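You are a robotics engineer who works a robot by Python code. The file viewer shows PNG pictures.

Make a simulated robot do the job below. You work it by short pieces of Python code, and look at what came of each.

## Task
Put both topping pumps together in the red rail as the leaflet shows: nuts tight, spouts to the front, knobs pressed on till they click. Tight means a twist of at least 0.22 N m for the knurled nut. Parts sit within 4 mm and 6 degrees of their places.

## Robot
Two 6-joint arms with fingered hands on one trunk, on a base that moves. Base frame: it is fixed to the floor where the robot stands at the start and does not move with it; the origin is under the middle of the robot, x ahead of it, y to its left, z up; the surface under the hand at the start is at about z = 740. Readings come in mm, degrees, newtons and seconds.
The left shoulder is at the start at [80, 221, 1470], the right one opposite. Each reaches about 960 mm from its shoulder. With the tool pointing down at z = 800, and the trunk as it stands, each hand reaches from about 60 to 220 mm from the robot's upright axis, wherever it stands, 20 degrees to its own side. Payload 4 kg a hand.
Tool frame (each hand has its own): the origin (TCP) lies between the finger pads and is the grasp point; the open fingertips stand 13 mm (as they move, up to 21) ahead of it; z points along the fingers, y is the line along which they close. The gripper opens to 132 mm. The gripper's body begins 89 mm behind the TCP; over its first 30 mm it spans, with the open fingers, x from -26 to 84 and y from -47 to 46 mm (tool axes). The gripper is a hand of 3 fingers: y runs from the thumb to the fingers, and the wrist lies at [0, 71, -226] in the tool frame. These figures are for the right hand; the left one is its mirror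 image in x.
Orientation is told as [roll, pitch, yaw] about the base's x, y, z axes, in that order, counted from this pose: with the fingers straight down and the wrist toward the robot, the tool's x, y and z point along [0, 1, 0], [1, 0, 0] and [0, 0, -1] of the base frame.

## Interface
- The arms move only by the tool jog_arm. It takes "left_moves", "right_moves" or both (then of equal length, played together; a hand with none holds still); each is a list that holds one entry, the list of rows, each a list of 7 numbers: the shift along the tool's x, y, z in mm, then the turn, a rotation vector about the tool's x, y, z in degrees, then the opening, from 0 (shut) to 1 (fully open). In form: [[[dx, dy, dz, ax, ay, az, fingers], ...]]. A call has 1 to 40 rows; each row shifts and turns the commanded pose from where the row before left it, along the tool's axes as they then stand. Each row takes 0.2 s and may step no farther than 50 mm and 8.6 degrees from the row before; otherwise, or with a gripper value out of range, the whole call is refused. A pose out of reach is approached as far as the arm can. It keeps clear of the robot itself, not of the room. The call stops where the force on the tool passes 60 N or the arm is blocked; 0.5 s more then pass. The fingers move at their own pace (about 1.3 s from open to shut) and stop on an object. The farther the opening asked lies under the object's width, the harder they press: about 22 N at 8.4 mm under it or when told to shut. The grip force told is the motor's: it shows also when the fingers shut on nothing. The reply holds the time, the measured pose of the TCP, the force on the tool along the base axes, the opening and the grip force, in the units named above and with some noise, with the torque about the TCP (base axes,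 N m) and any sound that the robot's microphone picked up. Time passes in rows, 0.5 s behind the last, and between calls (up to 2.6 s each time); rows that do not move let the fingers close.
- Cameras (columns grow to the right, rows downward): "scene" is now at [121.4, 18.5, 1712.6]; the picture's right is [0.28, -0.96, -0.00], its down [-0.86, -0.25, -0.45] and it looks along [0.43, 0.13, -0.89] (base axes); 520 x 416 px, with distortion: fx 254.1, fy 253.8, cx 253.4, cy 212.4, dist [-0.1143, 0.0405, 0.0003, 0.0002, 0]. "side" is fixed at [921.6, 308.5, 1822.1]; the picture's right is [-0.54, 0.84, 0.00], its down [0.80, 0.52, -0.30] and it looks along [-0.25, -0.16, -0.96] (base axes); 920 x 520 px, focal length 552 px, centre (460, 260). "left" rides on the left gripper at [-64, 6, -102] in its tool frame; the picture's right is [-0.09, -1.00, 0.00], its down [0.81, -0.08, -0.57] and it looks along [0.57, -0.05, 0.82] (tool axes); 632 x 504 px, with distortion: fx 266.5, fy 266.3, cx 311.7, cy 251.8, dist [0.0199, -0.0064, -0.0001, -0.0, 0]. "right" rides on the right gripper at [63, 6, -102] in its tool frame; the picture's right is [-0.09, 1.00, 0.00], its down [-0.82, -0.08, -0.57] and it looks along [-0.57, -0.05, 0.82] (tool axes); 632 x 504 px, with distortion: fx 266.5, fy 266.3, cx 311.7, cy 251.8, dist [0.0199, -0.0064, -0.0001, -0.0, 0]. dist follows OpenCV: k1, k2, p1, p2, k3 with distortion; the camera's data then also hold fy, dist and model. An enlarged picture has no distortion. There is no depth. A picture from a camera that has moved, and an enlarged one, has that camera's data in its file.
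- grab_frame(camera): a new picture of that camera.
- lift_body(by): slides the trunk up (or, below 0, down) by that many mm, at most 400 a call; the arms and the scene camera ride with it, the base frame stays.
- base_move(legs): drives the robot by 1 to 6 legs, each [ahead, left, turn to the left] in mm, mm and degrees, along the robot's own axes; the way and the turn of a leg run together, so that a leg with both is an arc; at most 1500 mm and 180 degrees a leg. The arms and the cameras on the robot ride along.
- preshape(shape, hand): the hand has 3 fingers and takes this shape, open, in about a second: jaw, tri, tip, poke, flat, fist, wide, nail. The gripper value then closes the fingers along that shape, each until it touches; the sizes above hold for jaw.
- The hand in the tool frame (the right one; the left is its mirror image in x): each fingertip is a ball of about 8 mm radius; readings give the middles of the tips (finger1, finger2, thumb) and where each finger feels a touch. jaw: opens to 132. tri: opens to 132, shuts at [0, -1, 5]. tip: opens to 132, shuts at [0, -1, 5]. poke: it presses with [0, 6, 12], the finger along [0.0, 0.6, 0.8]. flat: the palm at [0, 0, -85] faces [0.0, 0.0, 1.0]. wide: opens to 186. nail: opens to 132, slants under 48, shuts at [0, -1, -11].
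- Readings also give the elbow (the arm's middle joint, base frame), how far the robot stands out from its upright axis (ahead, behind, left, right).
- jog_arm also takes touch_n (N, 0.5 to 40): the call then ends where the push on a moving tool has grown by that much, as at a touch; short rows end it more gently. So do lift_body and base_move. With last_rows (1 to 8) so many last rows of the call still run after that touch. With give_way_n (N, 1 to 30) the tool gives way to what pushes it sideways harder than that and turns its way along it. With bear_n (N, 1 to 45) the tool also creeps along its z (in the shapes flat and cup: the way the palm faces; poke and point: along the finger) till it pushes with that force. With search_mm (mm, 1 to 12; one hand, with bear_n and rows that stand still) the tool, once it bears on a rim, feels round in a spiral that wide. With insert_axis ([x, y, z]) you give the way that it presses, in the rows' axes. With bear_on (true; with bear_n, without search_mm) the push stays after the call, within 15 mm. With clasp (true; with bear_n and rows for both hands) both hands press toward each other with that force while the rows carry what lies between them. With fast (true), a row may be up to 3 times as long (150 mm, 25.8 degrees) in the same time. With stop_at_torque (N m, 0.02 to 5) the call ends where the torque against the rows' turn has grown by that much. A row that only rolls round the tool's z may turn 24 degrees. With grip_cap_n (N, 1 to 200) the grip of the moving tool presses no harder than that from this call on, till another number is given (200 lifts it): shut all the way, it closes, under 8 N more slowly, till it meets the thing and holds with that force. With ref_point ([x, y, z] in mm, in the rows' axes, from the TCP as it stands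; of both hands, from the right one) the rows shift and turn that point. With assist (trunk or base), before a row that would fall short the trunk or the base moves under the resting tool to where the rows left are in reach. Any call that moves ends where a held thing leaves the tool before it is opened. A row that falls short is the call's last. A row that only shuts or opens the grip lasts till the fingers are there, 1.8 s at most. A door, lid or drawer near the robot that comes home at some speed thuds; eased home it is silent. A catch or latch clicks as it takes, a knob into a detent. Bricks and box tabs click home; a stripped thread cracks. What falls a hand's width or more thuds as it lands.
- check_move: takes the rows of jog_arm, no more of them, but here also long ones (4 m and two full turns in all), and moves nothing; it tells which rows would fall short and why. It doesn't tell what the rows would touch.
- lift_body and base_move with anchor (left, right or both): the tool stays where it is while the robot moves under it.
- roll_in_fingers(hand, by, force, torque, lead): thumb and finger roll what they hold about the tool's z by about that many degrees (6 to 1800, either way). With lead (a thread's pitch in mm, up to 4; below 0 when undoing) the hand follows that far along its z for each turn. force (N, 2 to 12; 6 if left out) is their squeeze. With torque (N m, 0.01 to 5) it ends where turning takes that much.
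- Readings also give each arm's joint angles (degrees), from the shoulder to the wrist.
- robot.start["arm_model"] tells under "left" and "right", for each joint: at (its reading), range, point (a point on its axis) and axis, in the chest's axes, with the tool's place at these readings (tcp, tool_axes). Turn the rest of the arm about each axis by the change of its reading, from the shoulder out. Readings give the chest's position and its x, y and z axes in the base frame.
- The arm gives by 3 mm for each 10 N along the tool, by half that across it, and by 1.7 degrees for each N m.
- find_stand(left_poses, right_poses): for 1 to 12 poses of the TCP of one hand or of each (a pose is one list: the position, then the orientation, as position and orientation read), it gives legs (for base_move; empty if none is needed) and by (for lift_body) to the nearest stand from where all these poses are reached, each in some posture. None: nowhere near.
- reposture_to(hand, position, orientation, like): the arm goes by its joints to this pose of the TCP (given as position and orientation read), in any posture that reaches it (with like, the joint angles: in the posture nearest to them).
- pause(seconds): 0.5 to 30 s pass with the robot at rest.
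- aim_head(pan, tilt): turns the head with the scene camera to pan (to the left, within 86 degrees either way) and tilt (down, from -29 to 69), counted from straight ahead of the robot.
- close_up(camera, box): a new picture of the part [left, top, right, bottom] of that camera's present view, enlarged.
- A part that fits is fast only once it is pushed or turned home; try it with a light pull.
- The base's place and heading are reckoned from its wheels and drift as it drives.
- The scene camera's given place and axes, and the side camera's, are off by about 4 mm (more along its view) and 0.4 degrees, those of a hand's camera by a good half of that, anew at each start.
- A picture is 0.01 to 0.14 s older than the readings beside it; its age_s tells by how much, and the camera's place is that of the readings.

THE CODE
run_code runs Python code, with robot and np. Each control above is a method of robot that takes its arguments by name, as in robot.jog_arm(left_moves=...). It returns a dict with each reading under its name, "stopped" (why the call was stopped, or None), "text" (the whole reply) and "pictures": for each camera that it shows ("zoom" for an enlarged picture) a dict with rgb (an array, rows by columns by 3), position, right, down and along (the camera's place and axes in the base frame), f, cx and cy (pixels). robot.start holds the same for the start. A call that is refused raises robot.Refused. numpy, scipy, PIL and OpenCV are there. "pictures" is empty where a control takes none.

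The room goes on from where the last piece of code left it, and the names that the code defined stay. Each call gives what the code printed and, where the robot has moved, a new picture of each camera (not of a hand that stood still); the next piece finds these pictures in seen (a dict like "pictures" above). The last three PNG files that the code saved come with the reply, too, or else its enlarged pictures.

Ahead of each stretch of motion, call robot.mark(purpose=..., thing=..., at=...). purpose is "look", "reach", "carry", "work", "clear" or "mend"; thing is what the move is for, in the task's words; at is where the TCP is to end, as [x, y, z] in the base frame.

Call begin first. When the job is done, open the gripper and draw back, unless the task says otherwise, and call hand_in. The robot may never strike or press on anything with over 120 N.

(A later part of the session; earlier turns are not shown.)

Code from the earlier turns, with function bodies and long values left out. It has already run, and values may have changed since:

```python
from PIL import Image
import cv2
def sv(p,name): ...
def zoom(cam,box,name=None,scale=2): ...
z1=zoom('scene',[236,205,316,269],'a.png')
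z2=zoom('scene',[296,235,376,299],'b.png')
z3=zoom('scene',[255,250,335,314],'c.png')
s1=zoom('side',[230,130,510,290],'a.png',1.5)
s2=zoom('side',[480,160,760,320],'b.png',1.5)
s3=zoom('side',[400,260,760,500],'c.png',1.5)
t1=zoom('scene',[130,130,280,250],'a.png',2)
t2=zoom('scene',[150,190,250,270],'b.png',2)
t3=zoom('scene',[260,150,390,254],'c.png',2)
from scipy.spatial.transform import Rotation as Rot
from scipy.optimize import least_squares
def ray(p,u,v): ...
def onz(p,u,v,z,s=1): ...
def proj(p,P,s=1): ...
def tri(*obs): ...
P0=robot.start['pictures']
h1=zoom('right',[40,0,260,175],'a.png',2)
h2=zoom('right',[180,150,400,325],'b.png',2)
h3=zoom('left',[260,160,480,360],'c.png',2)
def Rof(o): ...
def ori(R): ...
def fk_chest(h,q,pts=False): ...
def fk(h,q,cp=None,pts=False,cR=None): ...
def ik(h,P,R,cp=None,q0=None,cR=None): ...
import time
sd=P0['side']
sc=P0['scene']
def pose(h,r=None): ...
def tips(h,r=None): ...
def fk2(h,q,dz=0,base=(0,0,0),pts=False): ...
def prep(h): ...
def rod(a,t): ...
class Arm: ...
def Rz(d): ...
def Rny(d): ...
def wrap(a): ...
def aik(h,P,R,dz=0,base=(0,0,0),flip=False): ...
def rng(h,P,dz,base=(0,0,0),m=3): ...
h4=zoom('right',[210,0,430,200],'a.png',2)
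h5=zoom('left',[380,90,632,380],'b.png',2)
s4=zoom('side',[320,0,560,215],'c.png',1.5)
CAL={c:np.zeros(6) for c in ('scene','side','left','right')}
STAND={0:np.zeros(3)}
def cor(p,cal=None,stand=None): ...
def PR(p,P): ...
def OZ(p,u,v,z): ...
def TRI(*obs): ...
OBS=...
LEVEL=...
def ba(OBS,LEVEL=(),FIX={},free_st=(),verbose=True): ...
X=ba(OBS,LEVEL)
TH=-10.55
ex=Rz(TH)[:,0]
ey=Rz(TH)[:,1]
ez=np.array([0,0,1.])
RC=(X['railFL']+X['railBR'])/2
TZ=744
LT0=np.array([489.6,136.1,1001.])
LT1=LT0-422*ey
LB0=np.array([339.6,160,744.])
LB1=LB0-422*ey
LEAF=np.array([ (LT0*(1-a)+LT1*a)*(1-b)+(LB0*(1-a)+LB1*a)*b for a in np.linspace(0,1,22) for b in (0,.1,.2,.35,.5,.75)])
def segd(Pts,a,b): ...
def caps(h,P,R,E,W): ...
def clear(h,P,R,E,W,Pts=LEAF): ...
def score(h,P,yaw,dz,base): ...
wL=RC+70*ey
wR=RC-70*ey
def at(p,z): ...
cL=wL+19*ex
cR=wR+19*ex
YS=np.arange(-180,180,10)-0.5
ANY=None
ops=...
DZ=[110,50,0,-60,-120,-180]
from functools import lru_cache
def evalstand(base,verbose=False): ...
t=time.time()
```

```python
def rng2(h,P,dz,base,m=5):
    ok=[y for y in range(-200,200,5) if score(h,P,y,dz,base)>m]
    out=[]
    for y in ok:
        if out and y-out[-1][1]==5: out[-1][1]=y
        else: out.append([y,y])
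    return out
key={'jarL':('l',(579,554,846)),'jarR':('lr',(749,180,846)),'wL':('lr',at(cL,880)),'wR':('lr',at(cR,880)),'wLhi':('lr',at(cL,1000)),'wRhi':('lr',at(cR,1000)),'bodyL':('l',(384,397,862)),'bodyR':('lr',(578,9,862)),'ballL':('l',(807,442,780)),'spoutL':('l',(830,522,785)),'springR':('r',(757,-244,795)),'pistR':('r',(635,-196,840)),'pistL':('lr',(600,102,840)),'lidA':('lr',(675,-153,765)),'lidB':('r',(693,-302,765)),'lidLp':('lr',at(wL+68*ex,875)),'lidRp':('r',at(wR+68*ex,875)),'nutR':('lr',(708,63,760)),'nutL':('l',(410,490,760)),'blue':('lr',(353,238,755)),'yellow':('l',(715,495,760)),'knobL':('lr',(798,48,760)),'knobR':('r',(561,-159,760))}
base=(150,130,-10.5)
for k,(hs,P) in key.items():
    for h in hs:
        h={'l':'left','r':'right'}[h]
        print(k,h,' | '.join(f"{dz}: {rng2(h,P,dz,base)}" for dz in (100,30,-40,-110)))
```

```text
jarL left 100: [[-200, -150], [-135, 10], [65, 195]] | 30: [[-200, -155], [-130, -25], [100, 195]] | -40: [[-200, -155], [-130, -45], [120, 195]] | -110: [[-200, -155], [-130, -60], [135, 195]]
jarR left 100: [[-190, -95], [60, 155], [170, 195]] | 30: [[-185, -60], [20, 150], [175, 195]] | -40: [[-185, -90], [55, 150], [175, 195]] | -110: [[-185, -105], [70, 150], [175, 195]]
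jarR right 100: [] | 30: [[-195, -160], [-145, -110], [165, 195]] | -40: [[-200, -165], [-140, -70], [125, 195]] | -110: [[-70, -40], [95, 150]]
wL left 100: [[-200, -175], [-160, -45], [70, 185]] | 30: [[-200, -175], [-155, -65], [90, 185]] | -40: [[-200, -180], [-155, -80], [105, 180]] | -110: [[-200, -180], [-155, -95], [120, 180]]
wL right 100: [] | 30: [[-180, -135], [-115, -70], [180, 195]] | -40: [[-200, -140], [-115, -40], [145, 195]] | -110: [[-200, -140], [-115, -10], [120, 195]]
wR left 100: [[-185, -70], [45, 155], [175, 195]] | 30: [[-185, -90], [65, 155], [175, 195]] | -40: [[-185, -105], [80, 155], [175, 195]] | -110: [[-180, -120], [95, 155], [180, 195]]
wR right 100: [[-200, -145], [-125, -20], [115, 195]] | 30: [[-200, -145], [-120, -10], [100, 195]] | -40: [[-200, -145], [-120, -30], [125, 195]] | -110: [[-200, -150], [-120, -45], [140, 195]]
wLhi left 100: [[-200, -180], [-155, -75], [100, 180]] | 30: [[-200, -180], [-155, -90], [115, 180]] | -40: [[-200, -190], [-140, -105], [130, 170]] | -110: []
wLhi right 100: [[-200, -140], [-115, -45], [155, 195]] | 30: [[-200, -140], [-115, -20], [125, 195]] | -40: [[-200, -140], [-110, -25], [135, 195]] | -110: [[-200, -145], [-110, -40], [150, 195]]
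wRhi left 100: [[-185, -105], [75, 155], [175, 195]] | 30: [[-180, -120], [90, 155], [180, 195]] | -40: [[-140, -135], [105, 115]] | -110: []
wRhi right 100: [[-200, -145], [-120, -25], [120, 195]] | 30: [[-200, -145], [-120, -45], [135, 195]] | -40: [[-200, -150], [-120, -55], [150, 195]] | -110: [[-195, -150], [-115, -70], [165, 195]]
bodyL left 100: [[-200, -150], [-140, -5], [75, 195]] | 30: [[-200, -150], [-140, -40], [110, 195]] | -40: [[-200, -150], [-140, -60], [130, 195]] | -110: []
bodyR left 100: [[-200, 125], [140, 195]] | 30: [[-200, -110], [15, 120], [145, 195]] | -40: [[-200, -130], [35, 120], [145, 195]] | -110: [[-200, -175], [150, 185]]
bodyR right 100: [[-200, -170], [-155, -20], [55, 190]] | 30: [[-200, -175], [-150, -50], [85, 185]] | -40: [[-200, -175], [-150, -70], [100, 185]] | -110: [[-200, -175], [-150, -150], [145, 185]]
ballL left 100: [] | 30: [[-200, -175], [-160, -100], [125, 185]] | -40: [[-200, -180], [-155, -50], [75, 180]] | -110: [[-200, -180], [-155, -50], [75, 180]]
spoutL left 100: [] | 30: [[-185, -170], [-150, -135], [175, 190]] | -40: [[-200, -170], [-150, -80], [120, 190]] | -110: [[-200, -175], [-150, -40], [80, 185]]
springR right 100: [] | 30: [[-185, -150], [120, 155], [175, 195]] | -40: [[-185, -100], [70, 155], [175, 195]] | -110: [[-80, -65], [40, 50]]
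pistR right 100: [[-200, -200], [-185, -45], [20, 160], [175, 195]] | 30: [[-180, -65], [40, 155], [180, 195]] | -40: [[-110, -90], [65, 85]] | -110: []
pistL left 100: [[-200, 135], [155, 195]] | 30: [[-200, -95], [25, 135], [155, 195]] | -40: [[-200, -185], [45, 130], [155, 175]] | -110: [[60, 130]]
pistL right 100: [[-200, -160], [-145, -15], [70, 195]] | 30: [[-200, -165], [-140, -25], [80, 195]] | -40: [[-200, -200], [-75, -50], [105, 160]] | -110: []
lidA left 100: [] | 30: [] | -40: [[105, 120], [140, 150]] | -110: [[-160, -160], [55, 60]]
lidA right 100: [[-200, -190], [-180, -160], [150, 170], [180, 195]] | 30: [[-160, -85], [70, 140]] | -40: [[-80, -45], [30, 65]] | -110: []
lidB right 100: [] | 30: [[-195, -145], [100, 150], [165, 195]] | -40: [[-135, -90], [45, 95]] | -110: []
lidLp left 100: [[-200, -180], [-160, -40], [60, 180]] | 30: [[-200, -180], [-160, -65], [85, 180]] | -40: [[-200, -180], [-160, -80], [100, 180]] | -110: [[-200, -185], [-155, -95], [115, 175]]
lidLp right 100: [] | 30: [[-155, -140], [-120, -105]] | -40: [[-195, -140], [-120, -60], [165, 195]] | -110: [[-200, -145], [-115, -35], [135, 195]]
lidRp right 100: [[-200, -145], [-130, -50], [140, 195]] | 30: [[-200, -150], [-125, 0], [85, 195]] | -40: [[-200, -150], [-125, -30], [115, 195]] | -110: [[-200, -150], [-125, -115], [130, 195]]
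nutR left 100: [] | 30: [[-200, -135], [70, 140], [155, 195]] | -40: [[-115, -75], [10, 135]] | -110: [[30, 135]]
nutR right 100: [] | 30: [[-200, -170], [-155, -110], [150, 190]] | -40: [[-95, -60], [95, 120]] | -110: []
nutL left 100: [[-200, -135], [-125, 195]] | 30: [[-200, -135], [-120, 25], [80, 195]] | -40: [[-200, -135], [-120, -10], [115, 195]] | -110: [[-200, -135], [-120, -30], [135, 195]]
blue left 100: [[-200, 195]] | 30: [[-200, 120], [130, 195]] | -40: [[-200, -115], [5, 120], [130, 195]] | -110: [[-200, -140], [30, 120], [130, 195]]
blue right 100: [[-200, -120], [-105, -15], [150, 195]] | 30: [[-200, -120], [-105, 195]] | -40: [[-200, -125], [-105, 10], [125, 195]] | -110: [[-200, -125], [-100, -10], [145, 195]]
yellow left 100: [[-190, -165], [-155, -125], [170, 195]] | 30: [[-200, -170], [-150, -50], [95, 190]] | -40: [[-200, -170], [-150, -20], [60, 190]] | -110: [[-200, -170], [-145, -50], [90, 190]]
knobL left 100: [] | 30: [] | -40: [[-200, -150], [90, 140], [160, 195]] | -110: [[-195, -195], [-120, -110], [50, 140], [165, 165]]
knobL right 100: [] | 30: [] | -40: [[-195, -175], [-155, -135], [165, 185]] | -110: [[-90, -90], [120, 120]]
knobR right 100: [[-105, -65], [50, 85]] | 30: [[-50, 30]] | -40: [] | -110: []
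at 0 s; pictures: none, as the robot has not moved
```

```python
for base in [(210,110,-10.5),(250,110,-10.5)]:
  print(base)
  for k,(hs,P) in key.items():
    for h in hs:
        h={'l':'left','r':'right'}[h]
        print(' ',k,h,' | '.join(f"{dz}: {rng2(h,P,dz,base)}".replace(' ','') for dz in (110,50,-10)))
```

```text
200,-145],[-125,-30],[125,195]]
  jarR left 110:[[-190,155],[170,195]] | 50:[[-190,-70],[30,150],[170,195]] | -10:[[-185,-90],[55,150],[175,195]]
  jarR right 110:[] | 50:[[-200,-155],[-140,-80],[145,195]] | -10:[[-200,-160],[-135,-45],[110,195]]
  wL left 110:[[-200,-165],[-150,-35],[75,195]] | 50:[[-200,-170],[-150,-50],[95,190]] | -10:[[-200,-170],[-150,-65],[110,190]]
  wL right 110:[] | 50:[[-175,-130],[-110,-65],[185,195]] | -10:[[-200,-130],[-110,-35],[150,195]]
  wR left 110:[[-200,-200],[-185,-65],[40,160],[175,195]] | 50:[[-200,-200],[-185,-85],[60,160],[175,195]] | -10:[[-185,-100],[75,155],[175,195]]
  wR right 110:[[-200,-135],[-115,0],[110,195]] | 50:[[-200,-135],[-115,0],[105,195]] | -10:[[-200,-140],[-115,-20],[125,195]]
  wLhi left 110:[[-200,-170],[-150,-65],[110,190]] | 50:[[-200,-170],[-150,-80],[120,190]] | -10:[[-110,-90],[135,155]]
  wLhi right 110:[[-200,-130],[-110,-30],[150,195]] | 50:[[-200,-135],[-110,-5],[125,195]] | -10:[[-200,-135],[-105,-20],[135,195]]
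  wRhi left 110:[[-185,-100],[75,155],[175,195]] | 50:[[-185,-115],[85,155],[175,195]] | -10:[]
  wRhi right 110:[[-200,-140],[-115,-20],[125,195]] | 50:[[-200,-140],[-115,-35],[140,195]] | -10:[[-200,-140],[-110,-45],[155,195]]
  bodyL left 110:[[-120,40],[95,125]] | 50:[[-120,-120],[-110,0]] | -10:[[-120,-120],[-110,-20]]
  bodyR left 110:[[-200,-85],[-20,120],[135,195]] | 50:[[-200,-115],[10,115],[140,195]] | -10:[[-200,-130],[25,115],[140,195]]
  bodyR right 110:[[-200,-165],[-150,-15],[65,195]] | 50:[[-200,-165],[-145,-40],[90,195]] | -10:[[-200,-170],[-145,-60],[105,190]]
  ballL left 110:[[-190,-170],[-160,-140],[170,190]] | 50:[[-200,-175],[-155,-70],[105,185]] | -10:[[-200,-175],[-155,-10],[40,185]]
  spoutL left 110:[] | 50:[[-200,-165],[-150,-100],[150,195]] | -10:[[-200,-165],[-145,-55],[105,195]]
  springR right 110:[[-200,-200],[-185,-180],[150,160],[175,180]] | 50:[[-185,-110],[85,155],[175,195]] | -10:[[-185,-60],[35,155],[175,195]]
  pistR right 110:[[-200,-200],[-180,160],[180,195]] | 50:[[-200,-200],[-180,-65],[45,160],[180,195]] | -10:[[-200,-200],[-180,-85],[65,160],[180,195]]
  pistL left 110:[[-200,-60],[-20,130],[150,195]] | 50:[[-200,-100],[20,130],[150,195]] | -10:[[-200,-115],[35,130],[150,195]]
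  pistL right 110:[[-200,-155],[-135,195]] | 50:[[-200,-155],[-135,-15],[85,195]] | -10:[[-200,-155],[-135,-40],[105,195]]
  lidA left 110:[] | 50:[] | -10:[[-200,-180],[70,115],[135,180]]
  lidA right 110:[[-200,-190],[-180,-110],[105,170],[180,195]] | 50:[[-200,-190],[-175,-35],[25,170],[185,195]] | -10:[[-90,-45],[35,75]]
  lidB right 110:[[-195,-185],[140,150],[165,175]] | 50:[[-195,-110],[65,150],[165,195]] | -10:[[-145,-30],[-15,105]]
  lidLp left 110:[[-200,-170],[-155,-35],[65,190]] | 50:[[-200,-175],[-155,-55],[85,185]] | -10:[[-200,-175],[-155,-70],[100,185]]
  lidLp right 110:[] | 50:[[-155,-135],[-115,-90]] | -10:[[-195,-135],[-115,-55],[165,195]]
  lidRp right 110:[[-200,-140],[-120,-30],[130,195]] | 50:[[-200,-140],[-120,15],[80,195]] | -10:[[-200,-145],[-120,-20],[115,195]]
  nutR left 110:[[-200,-175],[105,140],[150,185]] | 50:[[-200,-105],[35,140],[155,195]] | -10:[[-125,-45],[-20,135]]
  nutR right 110:[] | 50:[[-200,-165],[-150,-85],[130,195]] | -10:[[-110,-30],[75,130]]
  nutL left 110:[[-200,-190],[-170,-115],[-105,170],[190,195]] | 50:[[-200,-190],[-170,-115],[-105,170],[190,195]] | -10:[[-200,-190],[-170,-115],[-105,15],[125,170],[190,195]]
  blue left 110:[[-140,95]] | 50:[[-140,95]] | -10:[[-140,-120],[-50,95]]
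  blue right 110:[[-185,-110],[-95,-20],[175,195]] | 50:[[-200,-110],[-95,195]] | -10:[[-200,-115],[-95,35],[120,195]]
  yellow left 110:[[-200,-160],[-145,-90],[145,195]] | 50:[[-200,-160],[-145,-20],[70,195]] | -10:[[-200,-165],[-145,-10],[60,195]]
  knobL left 110:[] | 50:[[-200,-175],[115,140],[155,185]] | -10:[[-200,-120],[60,140],[160,195]]
  knobL right 110:[] | 50:[] | -10:[[-200,-170],[-155,-105],[140,190]]
  knobR right 110:[[-105,85]] | 50:[[-60,45]] | -10:[]
(250, 110, -10.5)
  jarL left 110:[[-200,-135],[-120,20],[85,195]] | 50:[[-200,-140],[-120,-10],[115,195]] | -10:[[-200,-140],[-120,-25],[130,195]]
  jarR left 110:[[-190,150],[170,195]] | 50:[[-190,-75],[35,150],[170,195]] | -10:[[-190,-95],[55,150],[170,195]]
  jarR right 110:[[-195,-155],[-135,-95],[165,195]] | 50:[[-200,-155],[-135,-50],[120,195]] | -10:[[-200,-155],[-135,-5],[75,195]]
  wL left 110:[[-200,-160],[-145,-30],[80,195]] | 50:[[-200,-165],[-145,-50],[100,195]] | -10:[[-200,-165],[-145,-60],[115,195]]
  wL right 110:[[-140,-125],[-110,-95]] | 50:[[-190,-130],[-105,-45],[170,195]] | -10:[[-200,-130],[-105,-15],[140,195]]
  wR left 110:[[-190,-70],[35,155],[170,195]] | 50:[[-190,-90],[55,155],[170,195]] | -10:[[-190,-105],[70,155],[170,195]]
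  wR right 110:[[-200,-130],[-115,45],[75,195]] | 50:[[-200,-135],[-110,0],[115,195]] | -10:[[-200,-135],[-110,-20],[135,195]]
  wLhi left 110:[[-200,-165],[-145,-60],[115,195]] | 50:[[-200,-165],[-145,-75],[125,195]] | -10:[]
  wLhi right 110:[[-200,-130],[-105,-15],[140,195]] | 50:[[-200,-130],[-105,0],[125,195]] | -10:[[-200,-130],[-105,-20],[145,195]]
  wRhi left 110:[[-190,-105],[70,155],[170,195]] | 50:[[-190,-115],[85,155],[170,195]] | -10:[]
  wRhi right 110:[[-200,-135],[-110,-20],[135,195]] | 50:[[-200,-135],[-110,-30],[145,195]] | -10:[[-200,-140],[-110,-45],[160,195]]
  bodyL left 110:[[-85,70]] | 50:[[-85,25]] | -10:[[-85,0]]
  bodyR left 110:[[-200,-95],[-20,115],[130,195]] | 50:[[-200,-120],[5,110],[135,195]] | -10:[[-200,-135],[25,110],[135,195]]
  bodyR right 110:[[-200,-160],[-145,-20],[70,195]] | 50:[[-200,-165],[-145,-40],[95,195]] | -10:[[-200,-165],[-145,-55],[110,195]]
  ballL left 110:[[-200,-170],[-155,-100],[135,190]] | 50:[[-200,-170],[-155,-35],[70,190]] | -10:[[-200,-175],[-155,-25],[60,185]]
  spoutL left 110:[[-165,-160],[-150,-140],[195,195]] | 50:[[-200,-165],[-145,-70],[120,195]] | -10:[[-200,-165],[-145,-15],[65,195]]
  springR right 110:[[-200,-200],[-190,-135],[105,160],[170,195]] | 50:[[-185,-75],[50,155],[175,195]] | -10:[[-185,-55],[25,155],[175,195]]
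  pistR right 110:[[-200,-200],[-185,-30],[5,160],[175,195]] | 50:[[-200,-200],[-185,-70],[45,160],[175,195]] | -10:[[-180,-90],[65,155],[180,195]]
  pistL left 110:[[-200,-70],[-15,130],[145,195]] | 50:[[-200,-105],[15,125],[145,195]] | -10:[[-200,-120],[35,125],[145,195]]
  pistL right 110:[[-200,-150],[-135,195]] | 50:[[-200,-150],[-135,-20],[95,195]] | -10:[[-200,-155],[-130,-35],[110,195]]
  lidA left 110:[] | 50:[] | -10:[[-200,-165],[50,115],[130,195]]
  lidA right 110:[[-200,-190],[-180,-80],[70,170],[180,195]] | 50:[[-200,-195],[-175,165],[185,195]] | -10:[[-80,-55],[45,65]]
  lidB right 110:[[-200,-145],[95,150],[160,195]] | 50:[[-195,-80],[30,145],[165,195]] | -10:[[-135,-60],[10,95]]
  lidLp left 110:[[-200,-170],[-155,-35],[70,190]] | 50:[[-200,-170],[-150,-55],[90,190]] | -10:[[-200,-170],[-150,-65],[105,190]]
  lidLp right 110:[] | 50:[[-175,-130],[-110,-65],[185,195]] | -10:[[-200,-135],[-110,-35],[150,195]]
  lidRp right 110:[[-200,-135],[-120,-5],[110,195]] | 50:[[-200,-140],[-115,0],[100,195]] | -10:[[-200,-140],[-115,-20],[125,195]]
  nutR left 110:[[-200,-150],[75,135],[150,195]] | 50:[[-200,-70],[-5,135],[150,195]] | -10:[[-200,-190],[-130,-75],[0,135],[150,170]]
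  nutR right 110:[[-185,-160],[-150,-120],[175,195]] | 50:[[-200,-165],[-145,-50],[105,195]] | -10:[[-100,125]]
  nutL left 110:[[-110,115]] | 50:[[-110,-105],[-90,115]] | -10:[[-110,-105],[-90,30]]
  blue left 110:[[-110,65]] | 50:[[-110,65]] | -10:[[-75,65]]
  blue right 110:[[-140,-105],[-90,-10]] | 50:[[-140,-105],[-90,145]] | -10:[[-140,-105],[-90,40],[125,145]]
  yellow left 110:[[-200,-155],[-145,-60],[120,195]] | 50:[[-200,-160],[-145,195]] | -10:[[-200,-160],[-140,-15],[75,195]]
  knobL left 110:[] | 50:[[-200,-145],[80,140],[155,195]] | -10:[[-200,-95],[30,140],[155,195]]
  knobL right 110:[] | 50:[[-195,-170],[-155,-125],[165,190]] | -10:[[-200,-170],[-150,-70],[110,190]]
  knobR right 110:[[-105,85]] | 50:[[-60,45]] | -10:[]
at 0 s; pictures: none, as the robot has not moved
```

```python
def tf(P): P=np.asarray(P,float); return np.array([P@ex,P@ey,P[2]])
for z in (200,300): print('column foot',z,OZ(s4,950,345,z),OZ(s4,1015,375,z),OZ(s4,1100,425,z))
print('table edge x\'',tf(X['tabFR']),tf(OZ(sd,920,427,TZ)))
print('pot base',OZ(sc,286,108,TZ),'back leaflet',OZ(sc,153,73,1000),OZ(sc,226,97,1000),OZ(sd,500,478,TZ))
z5=zoom('scene',[190,280,390,400],'a.png',2)
z6=zoom('scene',[140,30,340,170],'b.png',2)
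```

```text
column foot 200 [-105.4 -138.1  200. ] [-110.3  -70.2  200. ] [-106.7   23.1  200. ]
column foot 300 [ -42.2 -110.4  300. ] [-46.8 -46.7 300. ] [-43.4  40.9 300. ]
table edge x' [ 235.  -241.5  738.1] [ 248. 1090.  744.]
pot base [1256.5  166.2  744. ] back leaflet [1040.6  777.4 1000. ] [ 956.9  384.9 1000. ] [942.9 411.8 744. ]
at 0 s; pictures: a.png, b.png
```

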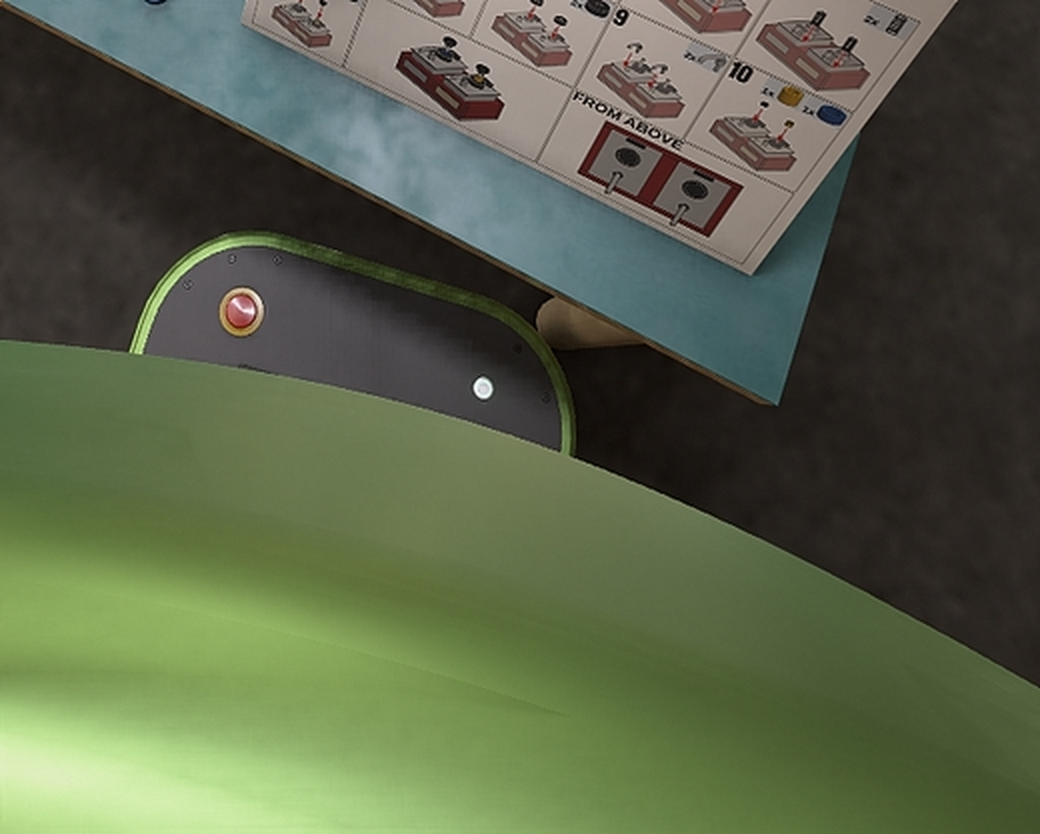

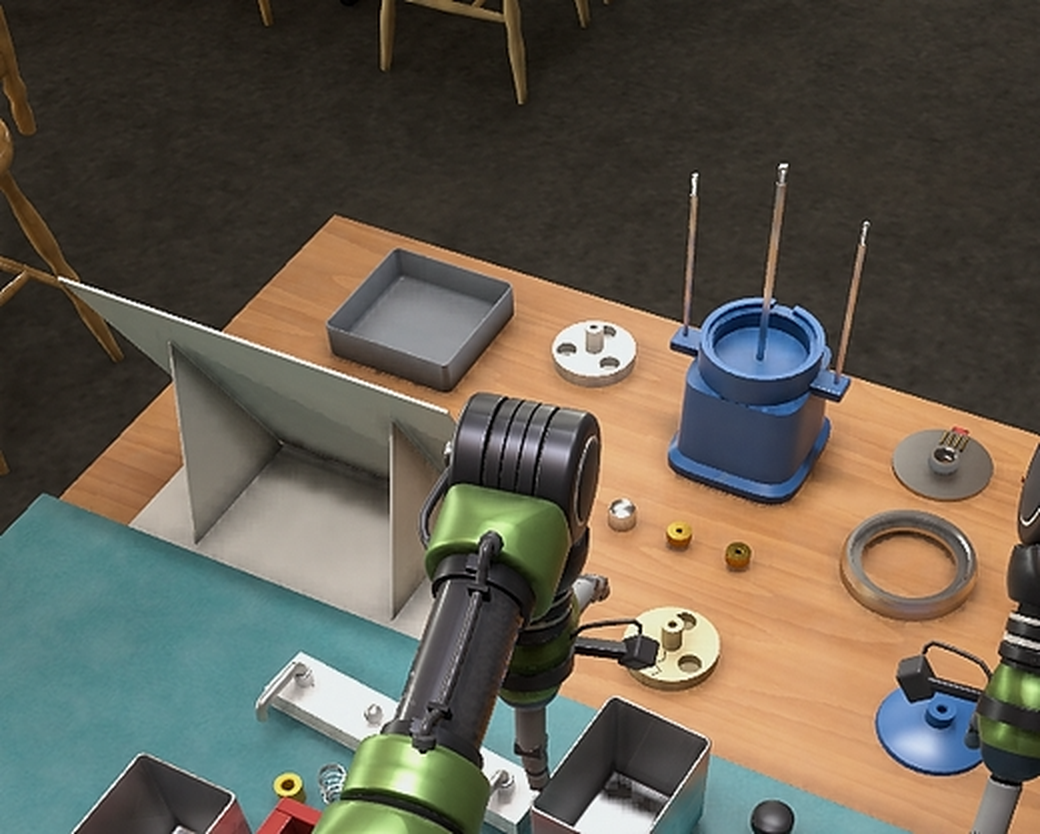

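```python
for p,c,s in((z5,'scene',2),(z6,'scene',2)): p.update(cam=c,stand=0,s=s)
for z in (150,200,250,300):
    print(z,'front',[OZ(z5,u,v,z)[:2].round().tolist() for u,v in((131,352),(160,275),(240,232),(380,268),(500,303),(560,365),(577,440))])
    print('   rear',[OZ(s4,u,v,z)[:2].round().tolist() for u,v in((857,277),(895,228),(965,204),(1343,440),(1320,520),(1275,600))])
print('leg foot',[OZ(z5,u,v,0)[:2].round().tolist() for u,v in((537,320),(550,298),(560,349))], 'leg top',OZ(z5,640,343,700),OZ(z5,555,297,700))
```

```text
150 front [[83.0, 258.0], [170.0, 253.0], [241.0, 177.0], [248.0, 6.0], [250.0, -138.0], [205.0, -217.0], [137.0, -249.0]]
   rear [[-154.0, -269.0], [-223.0, -267.0], [-284.0, -223.0], [-249.0, 217.0], [-161.0, 239.0], [-65.0, 243.0]]
200 front [[85.0, 250.0], [168.0, 245.0], [237.0, 172.0], [244.0, 6.0], [246.0, -133.0], [202.0, -209.0], [136.0, -241.0]]
   rear [[-122.0, -251.0], [-188.0, -250.0], [-248.0, -207.0], [-214.0, 220.0], [-129.0, 241.0], [-35.0, 245.0]]
250 front [[86.0, 242.0], [167.0, 238.0], [233.0, 167.0], [240.0, 7.0], [241.0, -128.0], [200.0, -202.0], [136.0, -232.0]]
   rear [[-90.0, -234.0], [-154.0, -232.0], [-212.0, -191.0], [-179.0, 223.0], [-96.0, 243.0], [-6.0, 247.0]]
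300 front [[87.0, 235.0], [165.0, 230.0], [229.0, 162.0], [236.0, 7.0], [237.0, -123.0], [197.0, -194.0], [135.0, -224.0]]
   rear [[-58.0, -217.0], [-120.0, -215.0], [-176.0, -175.0], [-144.0, 226.0], [-64.0, 245.0], [24.0, 249.0]]
leg foot [[256.0, -202.0], [285.0, -212.0], [231.0, -236.0]] leg top [ 206.4 -188.3  700. ] [ 220.  -121.6  700. ]
at 0 s; pictures: none, as the robot has not moved
```

```python
def show(r,hs=('left','right')):
    print('t',r.get('t'),'stopped',r['stopped'])
    for h in hs:
        print(' ',h,r[h+'_position'],r[h+'_orientation'],'F',r[h+'_force'],'T',r[h+'_torque'],'w',r[h+'_grip_width'],'gf',r[h+'_gripper_force'])
    known=('t:','left_','right_','trunk travel','robot x','stands out','chest ','head pan')
    for l in r['text'].split('\n'):
        if not l.startswith(known) or 'touch' in l: print('  >',l)
robot.mark(purpose='reach',thing='jars',at=[980,225,1030])
last=robot.lift_body(by=50); show(last)
last=robot.base_move(legs=[[30,100,0],[190.5,57.7,-10.5]]); print(last['text'])
```

```text
t 1.4 stopped None
  left [726.8, 222.0, 1028.1] [0.0, -28.4, 0.0] F [0.0, 1.9, 0.5] T [-0.02, -0.03, -0.01] w 132.0 gf 0.0
  right [686.8, -104.1, 1025.0] [-0.3, 1.2, 0.0] F [0.2, -0.1, -0.4] T [-0.01, 0.01, 0.04] w 132.0 gf 0.1
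t: 5.0
left_position: [981.4, 223.0, 1027.5]
left_orientation: [0.1, -28.5, -10.5]
left_force: [0.3, 0.3, 0.1]
left_torque: [0.02, -0.02, -0.03]
left_grip_width: 132.0
left_gripper_force: 0.1
left_shape: jaw
left_fingertips: [[-12.4, 74.0, 4.9], [12.2, 73.1, 5.0], [0.0, -75.4, 3.8]]
left_joint angles: [0.0, 36.2, 0.0, 63.8, 0.0, -111.3, -0.1]
left_elbow: [596.5, 293.4, 1237.7]
right_position: [880.7, -90.9, 1027.2]
right_orientation: [0.2, -2.3, -10.3]
right_force: [0.1, -0.1, 0.4]
right_torque: [-0.03, -0.01, 0.0]
right_grip_width: 132.0
right_gripper_force: 0.1
right_shape: jaw
right_fingertips: [[12.1, 74.8, 4.7], [-12.7, 73.8, 4.6], [0.0, -74.9, 4.5]]
right_joint angles: [-9.8, 65.8, 0.0, 6.0, 6.5, -108.8, 9.6]
right_elbow: [624.3, -100.1, 1400.9]
trunk travel left (down, up): [-773.0, 67.0]
robot x, y, heading: [224.5, 135.5, -10.5]
stands out: [804.0, 290.0, 293.0, 303.0]
chest position: [233.0, 136.7, 1519.5]
chest axes: [[0.9832, -0.1823, -0.0031], [0.1823, 0.9832, -0.0003], [0.0031, -0.0003, 1.0]]
head pan, tilt: [16.1, 62.5]
at 5 s; pictures: scene, right, left, side
```

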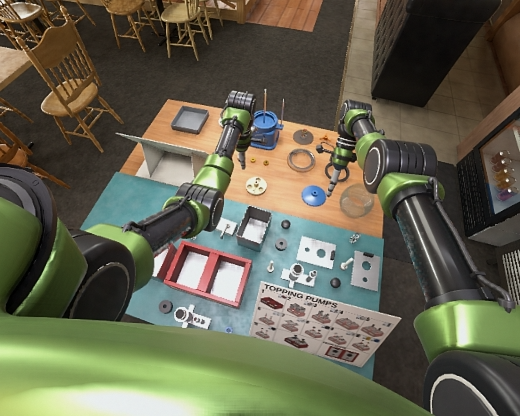

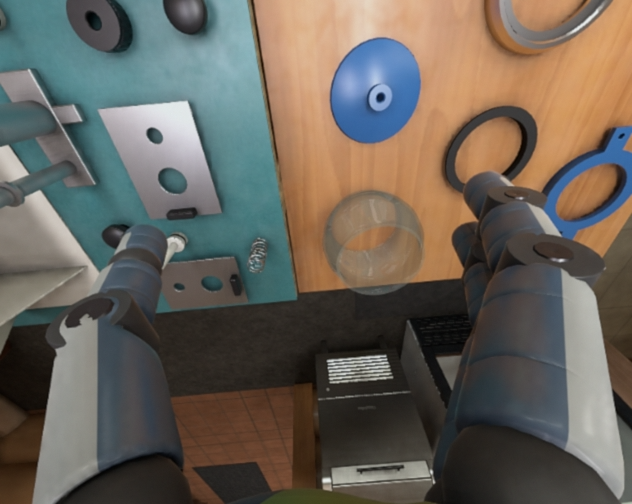

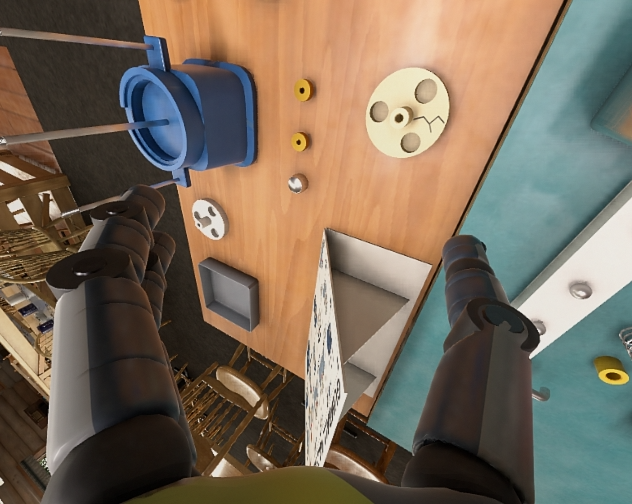

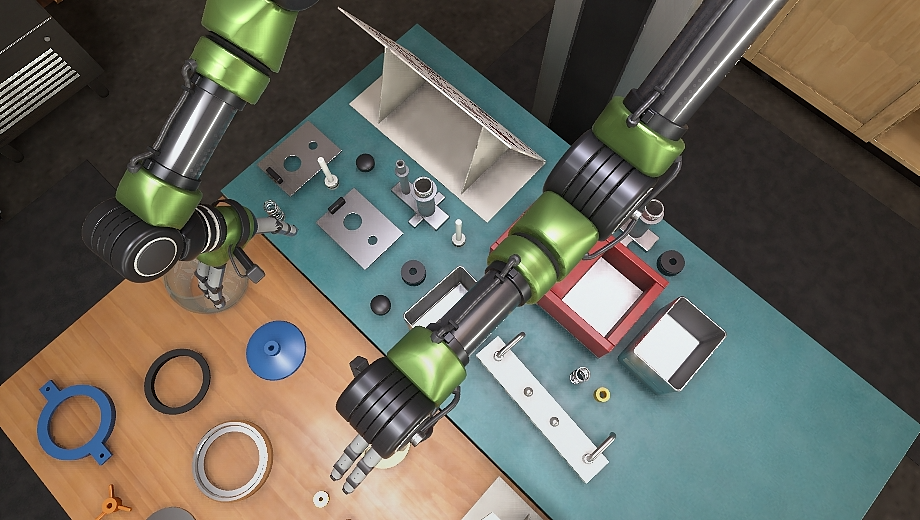

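```python
CUR=1; STAND[1]=np.zeros(3)
def Z(cam,box,name=None,s=None):
    s=s or (1.5 if cam=='side' else 2)
    p=zoom(cam,box,name,s); p.update(cam=cam,stand=CUR,s=s); return p
def FR(cam):
    p=robot.grab_frame(camera=cam)['pictures'][cam]; p.update(cam=cam,stand=CUR,s=1); return p
for h in ('left','right'):
    P,T=fk(h,last[h+'_joint angles']); cR_=np.array(last['chest axes']).T
    print(h,np.array(last['chest position'])+cR_@(P-[1,0,1471]),ori(cR_@T),last[h+'_position'],last[h+'_orientation'])
u1=Z('scene',[150,235,270,335],'a.png')
u2=Z('scene',[255,205,385,305],'b.png')
u3=Z('right',[0,0,280,320],'c.png')
```

```text
left [ 981.3  221.3 1025. ] [ -0.  -28.5 -10.6] [981.4, 223.0, 1027.5] [0.1, -28.5, -10.5]
right [ 880.7  -91.7 1025. ] [  0.3  -2.3 -10.4] [880.7, -90.9, 1027.2] [0.2, -2.3, -10.3]
at 5 s; pictures: a.png, b.png, c.png
```

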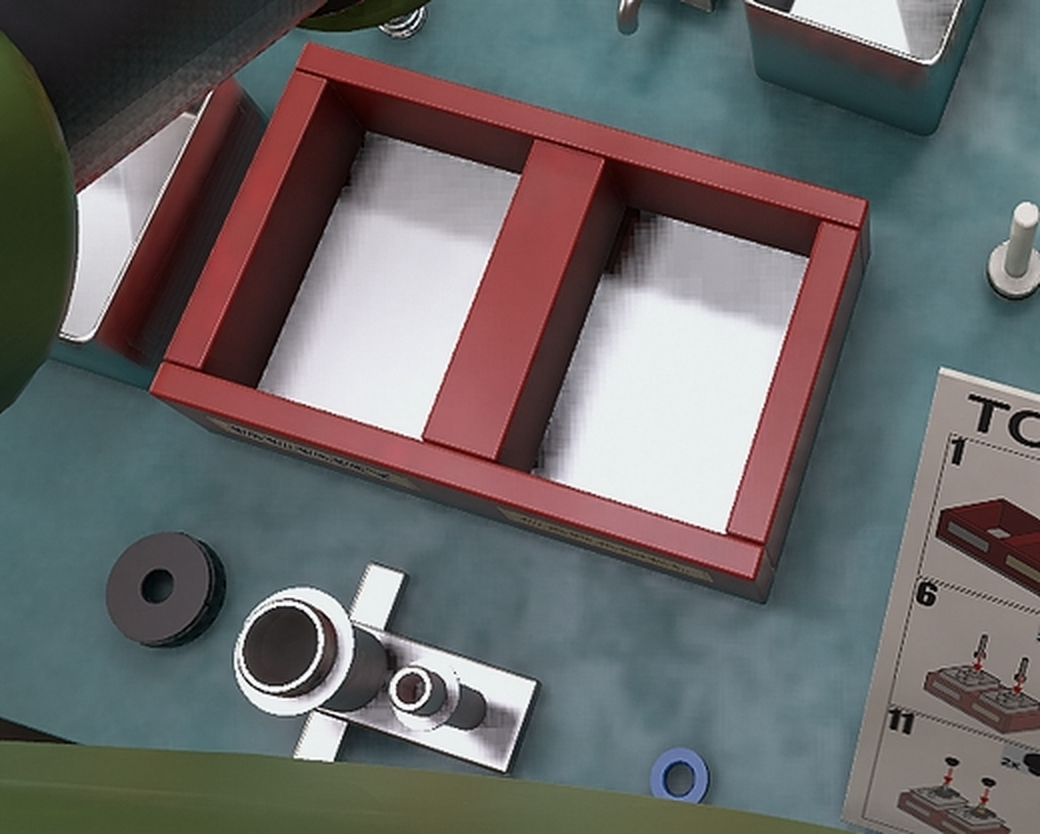

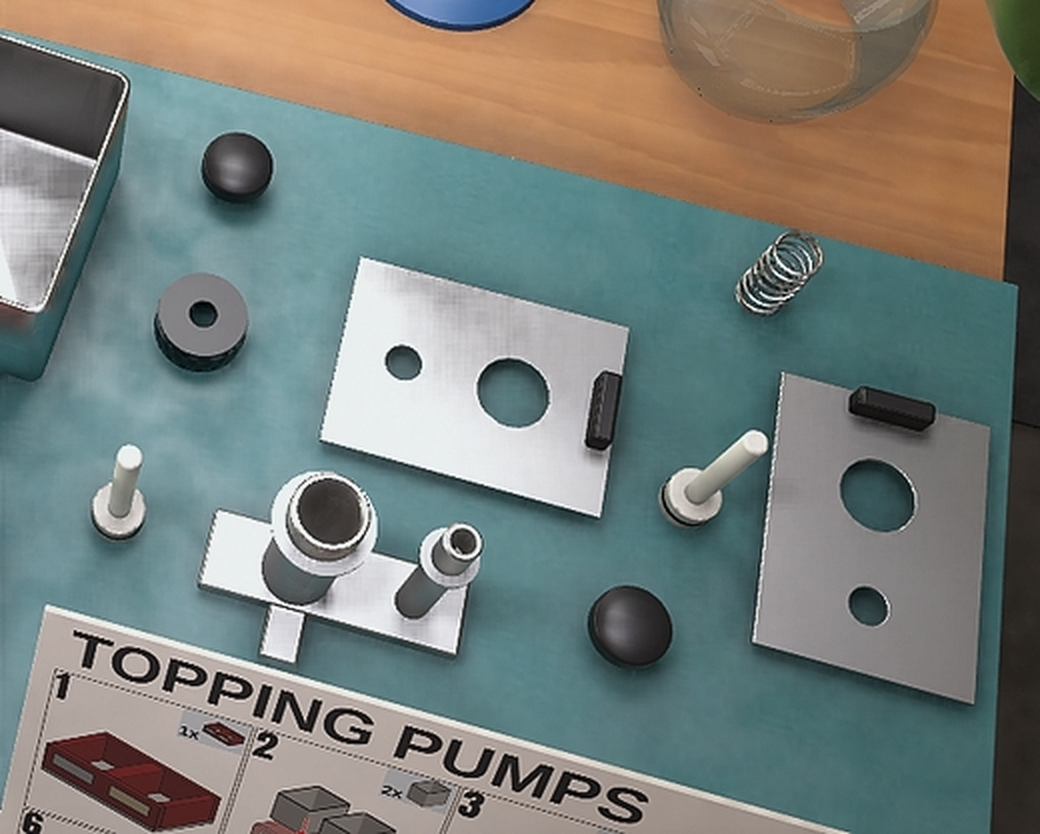

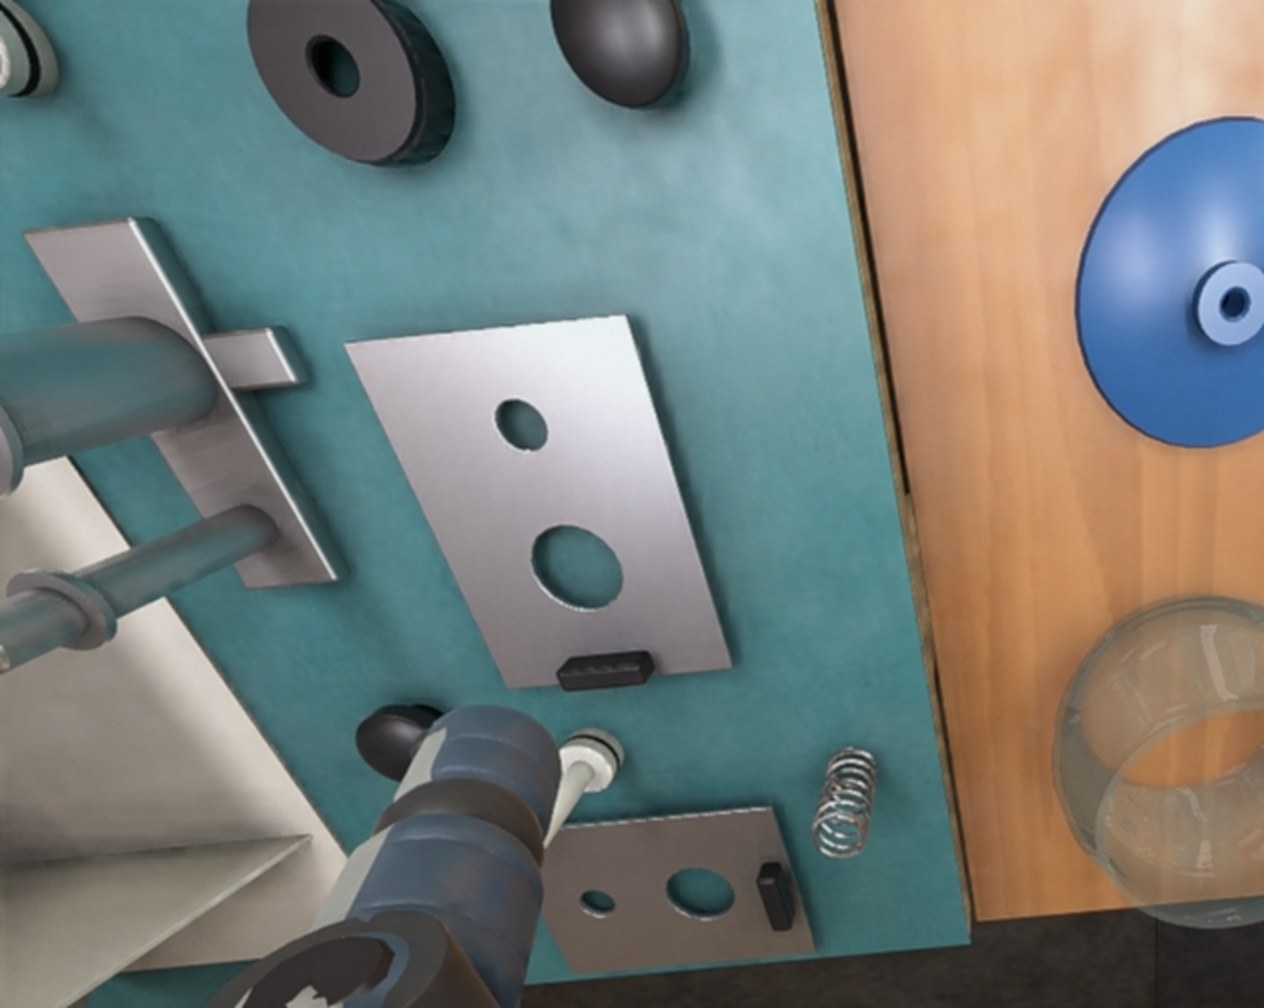

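```python
def add(d):
    for n,o in d.items(): OBS.setdefault(n,[]).extend(o)
OBS.pop('tabFR',None); OBS.pop('leafTL',None)
add({'lA1':[(u2,361,257),(u3,626,316)],'lA2':[(u2,629,327),(u3,731,667)],'lA3':[(u2,600,517),(u3,508,688)],'lA4':[(u2,320,440),(u3,345,344)],
'lAbig':[(u2,513.5,392.5),(u3,577,568)],'lAsm':[(u2,403.5,362),(u3,522,425)],
'lB1':[(u2,783,373),(u3,771,808)],'lB2':[(u2,990,427),(u3,815,951)],'lB3':[(u2,975,703)],'lB4':[(u2,753,642)],'lBbig':[(u2,878.5,495.5),(u3,700,893)],'lBsm':[(u2,869,606),(u3,597,904)],
'tubeR':[(u2,462,542)],'cylR':[(u2,330,511)],'plR':[(u3,335,579)],'pistRtop':[(u2,754,442)],'nutR':[(u2,202.5,314),(u3,333,66)],'blue':[(u1,679,777)],
'railBL':[(u1,306,43)],'railFL':[(u1,149,393)],'railBR':[(u1,867,199)],'railFR':[(u1,757,580),(t2,838,456)],
'nutL':[(u1,157,586),(s2,947,494)],'cylL':[(u1,281,647),(s2,856,233)],'tubeL':[(u1,411,689),(s2,740,126)],
'divFL':[(u1,422,439),(s2,645,411)],'divFR':[(u1,498,461),(s2,574,351)],'divBL':[(u1,534,139),(s2,405,679)],'divBR':[(u1,605,158),(s2,330,614)],
})
LEVEL=[['lA1','lA2','lA3','lA4','lAbig','lAsm'],['lB1','lB2','lB3','lB4','lBbig','lBsm'],['ballL','ballR'],['railBL','railFL','railBR','railFR'],['divFL','divFR','divBL','divBR'],['cylL','cylR'],['tubeL','tubeR'],['nutL','nutR']]
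X=ba(OBS,LEVEL,free_st=(0,))
for n in X: print(n,X[n],tf(X[n]))
```

```text
scene [-0.05, 0.29, -0.06, 0.17, -0.25, 0.23]
side [1.99, -0.6, -1.96, 0.34, 0.09, 0.09]
left [-0.82, -0.41, -2.75, -0.14, -0.08, -0.08]
right [-0.21, -0.87, 1.48, 0.19, -0.05, 0.07]
{0: array([ 0.5, -1. , -0. ]), 1: array([0., 0., 0.])} cost 25.277896109332804
lA1 [755.6 -24.  752.6] [747.3 114.8 752.6]
lA2 [ 727.4 -169.6  752.7] [746.1 -33.5 752.7]
lA3 [ 620.7 -149.1  752.7] [637.5 -32.9 752.7]
lA4 [649.   -3.1 752.6] [638.6 115.8 752.6]
lAbig [ 684.3 -106.   752.7] [692.1  21.1 752.7]
lAsm [695.8 -47.3 752.7] [692.7  80.9 752.7]
lB1 [ 709.4 -250.8  753.1] [ 743.3 -116.6  753.1]
lB2 [ 689.2 -357.   753.2] [ 743.  -224.8  753.2]
lB3 [ 543.3 -329.6  753.2] [ 594.4 -224.5  753.2]
lB4 [ 563.7 -223.2  753.1] [ 595.  -116.2  753.1]
lBbig [ 645.8 -294.2  753.1] [ 688.7 -171.   753.1]
lBsm [ 587.1 -283.   753.2] [ 629.  -170.7  753.2]
tubeR [567.2 -50.9 877.9] [566.9  53.8 877.9]
cylR [578.4   8.2 868.6] [567.2 114.  868.6]
plR [581.8 -79.8 753.5] [586.6  28.1 753.5]
pistRtop [ 635.3 -196.1  852.7] [660.4 -76.4 852.7]
nutR [708.5  63.  766.2] [685.  191.6 766.2]
blue [353.3 237.5 754. ] [303.9 298.2 754. ]
yellow [715.2 495.3 763.9] [612.5 617.9 763.9]
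ballL [807.9 441.8 775.1] [713.3 582.3 775.1]
ballR [787.6 375.4 775.1] [705.5 513.2 775.1]
rack1 [867.8 544.  767.3] [753.5 693.7 767.3]
railBL [657.3 458.8 835.1] [562.2 571.4 835.1]
railFL [484.9 491.3 835.1] [386.7 571.8 835.1]
railBR [605.  176.1 835.1] [562.6 283.9 835.1]
railFR [432.1 206.5 835.1] [387.  282.1 835.1]
nutL [410.  490.4 766.2] [313.3 557.2 766.2]
cylL [383.2 397.  868.6] [304.1 460.5 868.6]
tubeL [372.3 338.4 877.8] [304.1 400.8 877.8]
divFL [476.3 364.3 835.7] [401.6 445.4 835.7]
divFR [469.7 329.1 835.8] [401.5 409.5 835.8]
divBL [619.7 338.6 835.7] [547.2 446.3 835.7]
divBR [613.1 302.5 835.7] [547.4 409.6 835.7]
at 5 s; pictures: none, as the robot has not moved
```

```python
from PIL import ImageDraw
def tb(x,y,z): return ex*x+ey*y+ez*z     # table coords -> base
def ortho(p,c,z,half,n=600,grid=10,circles=(),rects=(),raw=False):
    # picture: up = +x', left = +y'
    k=2*half/n; a=(np.arange(n)-(n-1)/2)*k
    yy,xx=np.meshgrid(c[1]-a,c[0]-a)
    Pw=xx[...,None]*ex+yy[...,None]*ey+ez*z
    uv=proj(cor(p),Pw.reshape(-1,3)).reshape(n,n,2).astype(np.float32)
    im=cv2.remap(np.asarray(p['rgb']).astype(np.uint8),uv[...,0]-.5,uv[...,1]-.5,cv2.INTER_CUBIC)
    if raw: return im,k
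    I=Image.fromarray(im); d=ImageDraw.Draw(I,'RGBA')
    px=lambda x,y:((c[1]-y)/k+(n-1)/2,(c[0]-x)/k+(n-1)/2)
    for g in np.arange(np.ceil((c[0]-half)/grid)*grid,c[0]+half,grid):
        v=px(g,0)[1]; d.line([(0,v),(n,v)],fill=(255,255,0,45)); d.text((2,v-10),'%d'%g,fill=(255,255,0,255))
    for g in np.arange(np.ceil((c[1]-half)/grid)*grid,c[1]+half,grid):
        u=px(0,g)[0]; d.line([(u,0),(u,n)],fill=(255,255,0,45)); d.text((u+1,2),'%d'%g,fill=(255,255,0,255))
    for (x,y,r) in circles:
        u,v=px(x,y); d.ellipse([u-r/k,v-r/k,u+r/k,v+r/k],outline=(0,255,0,220)); d.point((u,v),fill=(0,255,0,255))
    for (x,y,lx,ly,ang) in rects:
        q=[px(*(np.array([x,y])+Rz(ang)[:2,:2]@[sx*lx/2,sy*ly/2])) for sx,sy in((1,1),(1,-1),(-1,-1),(-1,1),(1,1))]
        d.line(q,fill=(0,255,0,220))
    return I
def hs(ims,name,cols=None):
    cols=cols or len(ims); w,h=ims[0].size; rows=(len(ims)+cols-1)//cols
    I=Image.new('RGB',(w*cols,h*rows))
    for i,m in enumerate(ims): I.paste(m,((i%cols)*w,(i//cols)*h))
    I.save(name)
for n,o in dict(jL1=((s3,1022,118),(t1,231,471),(u1,88,342)),jL2=((s3,1166,240),(t1,99,405)),jL3=((s3,1013,427),(t1,238,240)),jR1=((s3,303,19),(t1,914,381),(u1,937,64),(u2,38,311)),jR2=((s3,117,183),(t1,1022,219),(u2,128,76)),jR4=((s3,421,143),(t1,777,313))).items(): print(n,tf(TRI(*o)[0]),TRI(*o)[1])
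hs([ortho(s3,(467,650),851.5,90,grid=20,rects=[(467,650,141,103,0)]),ortho(t1,(467,650),851.5,90,grid=20,rects=[(467,650,141,103,0)])],'a.png')
hs([ortho(s3,(703,315),851.5,90,grid=20,rects=[(703,315,141,103,-3.8)]),ortho(t1,(703,315),851.5,90,grid=20,rects=[(703,315,141,103,-3.8)])],'b.png')
hs([ortho(u1,(474,500),835.3,90,grid=20,rects=[(474.5,500.6,145,109,0)]),ortho(u1,(474,355),835.3,90,grid=20,rects=[(474.5,354.8,145,109,0)])],'c.png')
```

```text
jL1 [398.1 602.3 850.6] [0.2, 0.2, 0.2]
jL2 [400.3 700.3 851.6] [0.2, 0.2]
jL3 [538.2 698.7 851.2] [0.4, 0.4]
jR1 [630.9 270.2 851.1] [1.0, 0.6, 1.3, 1.0]
jR2 [769.7 260.8 852.4] [0.5, 0.1, 0.5]
jR4 [638.5 367.3 851.1] [0.8, 0.8]
at 5 s; pictures: a.png, b.png, c.png
```

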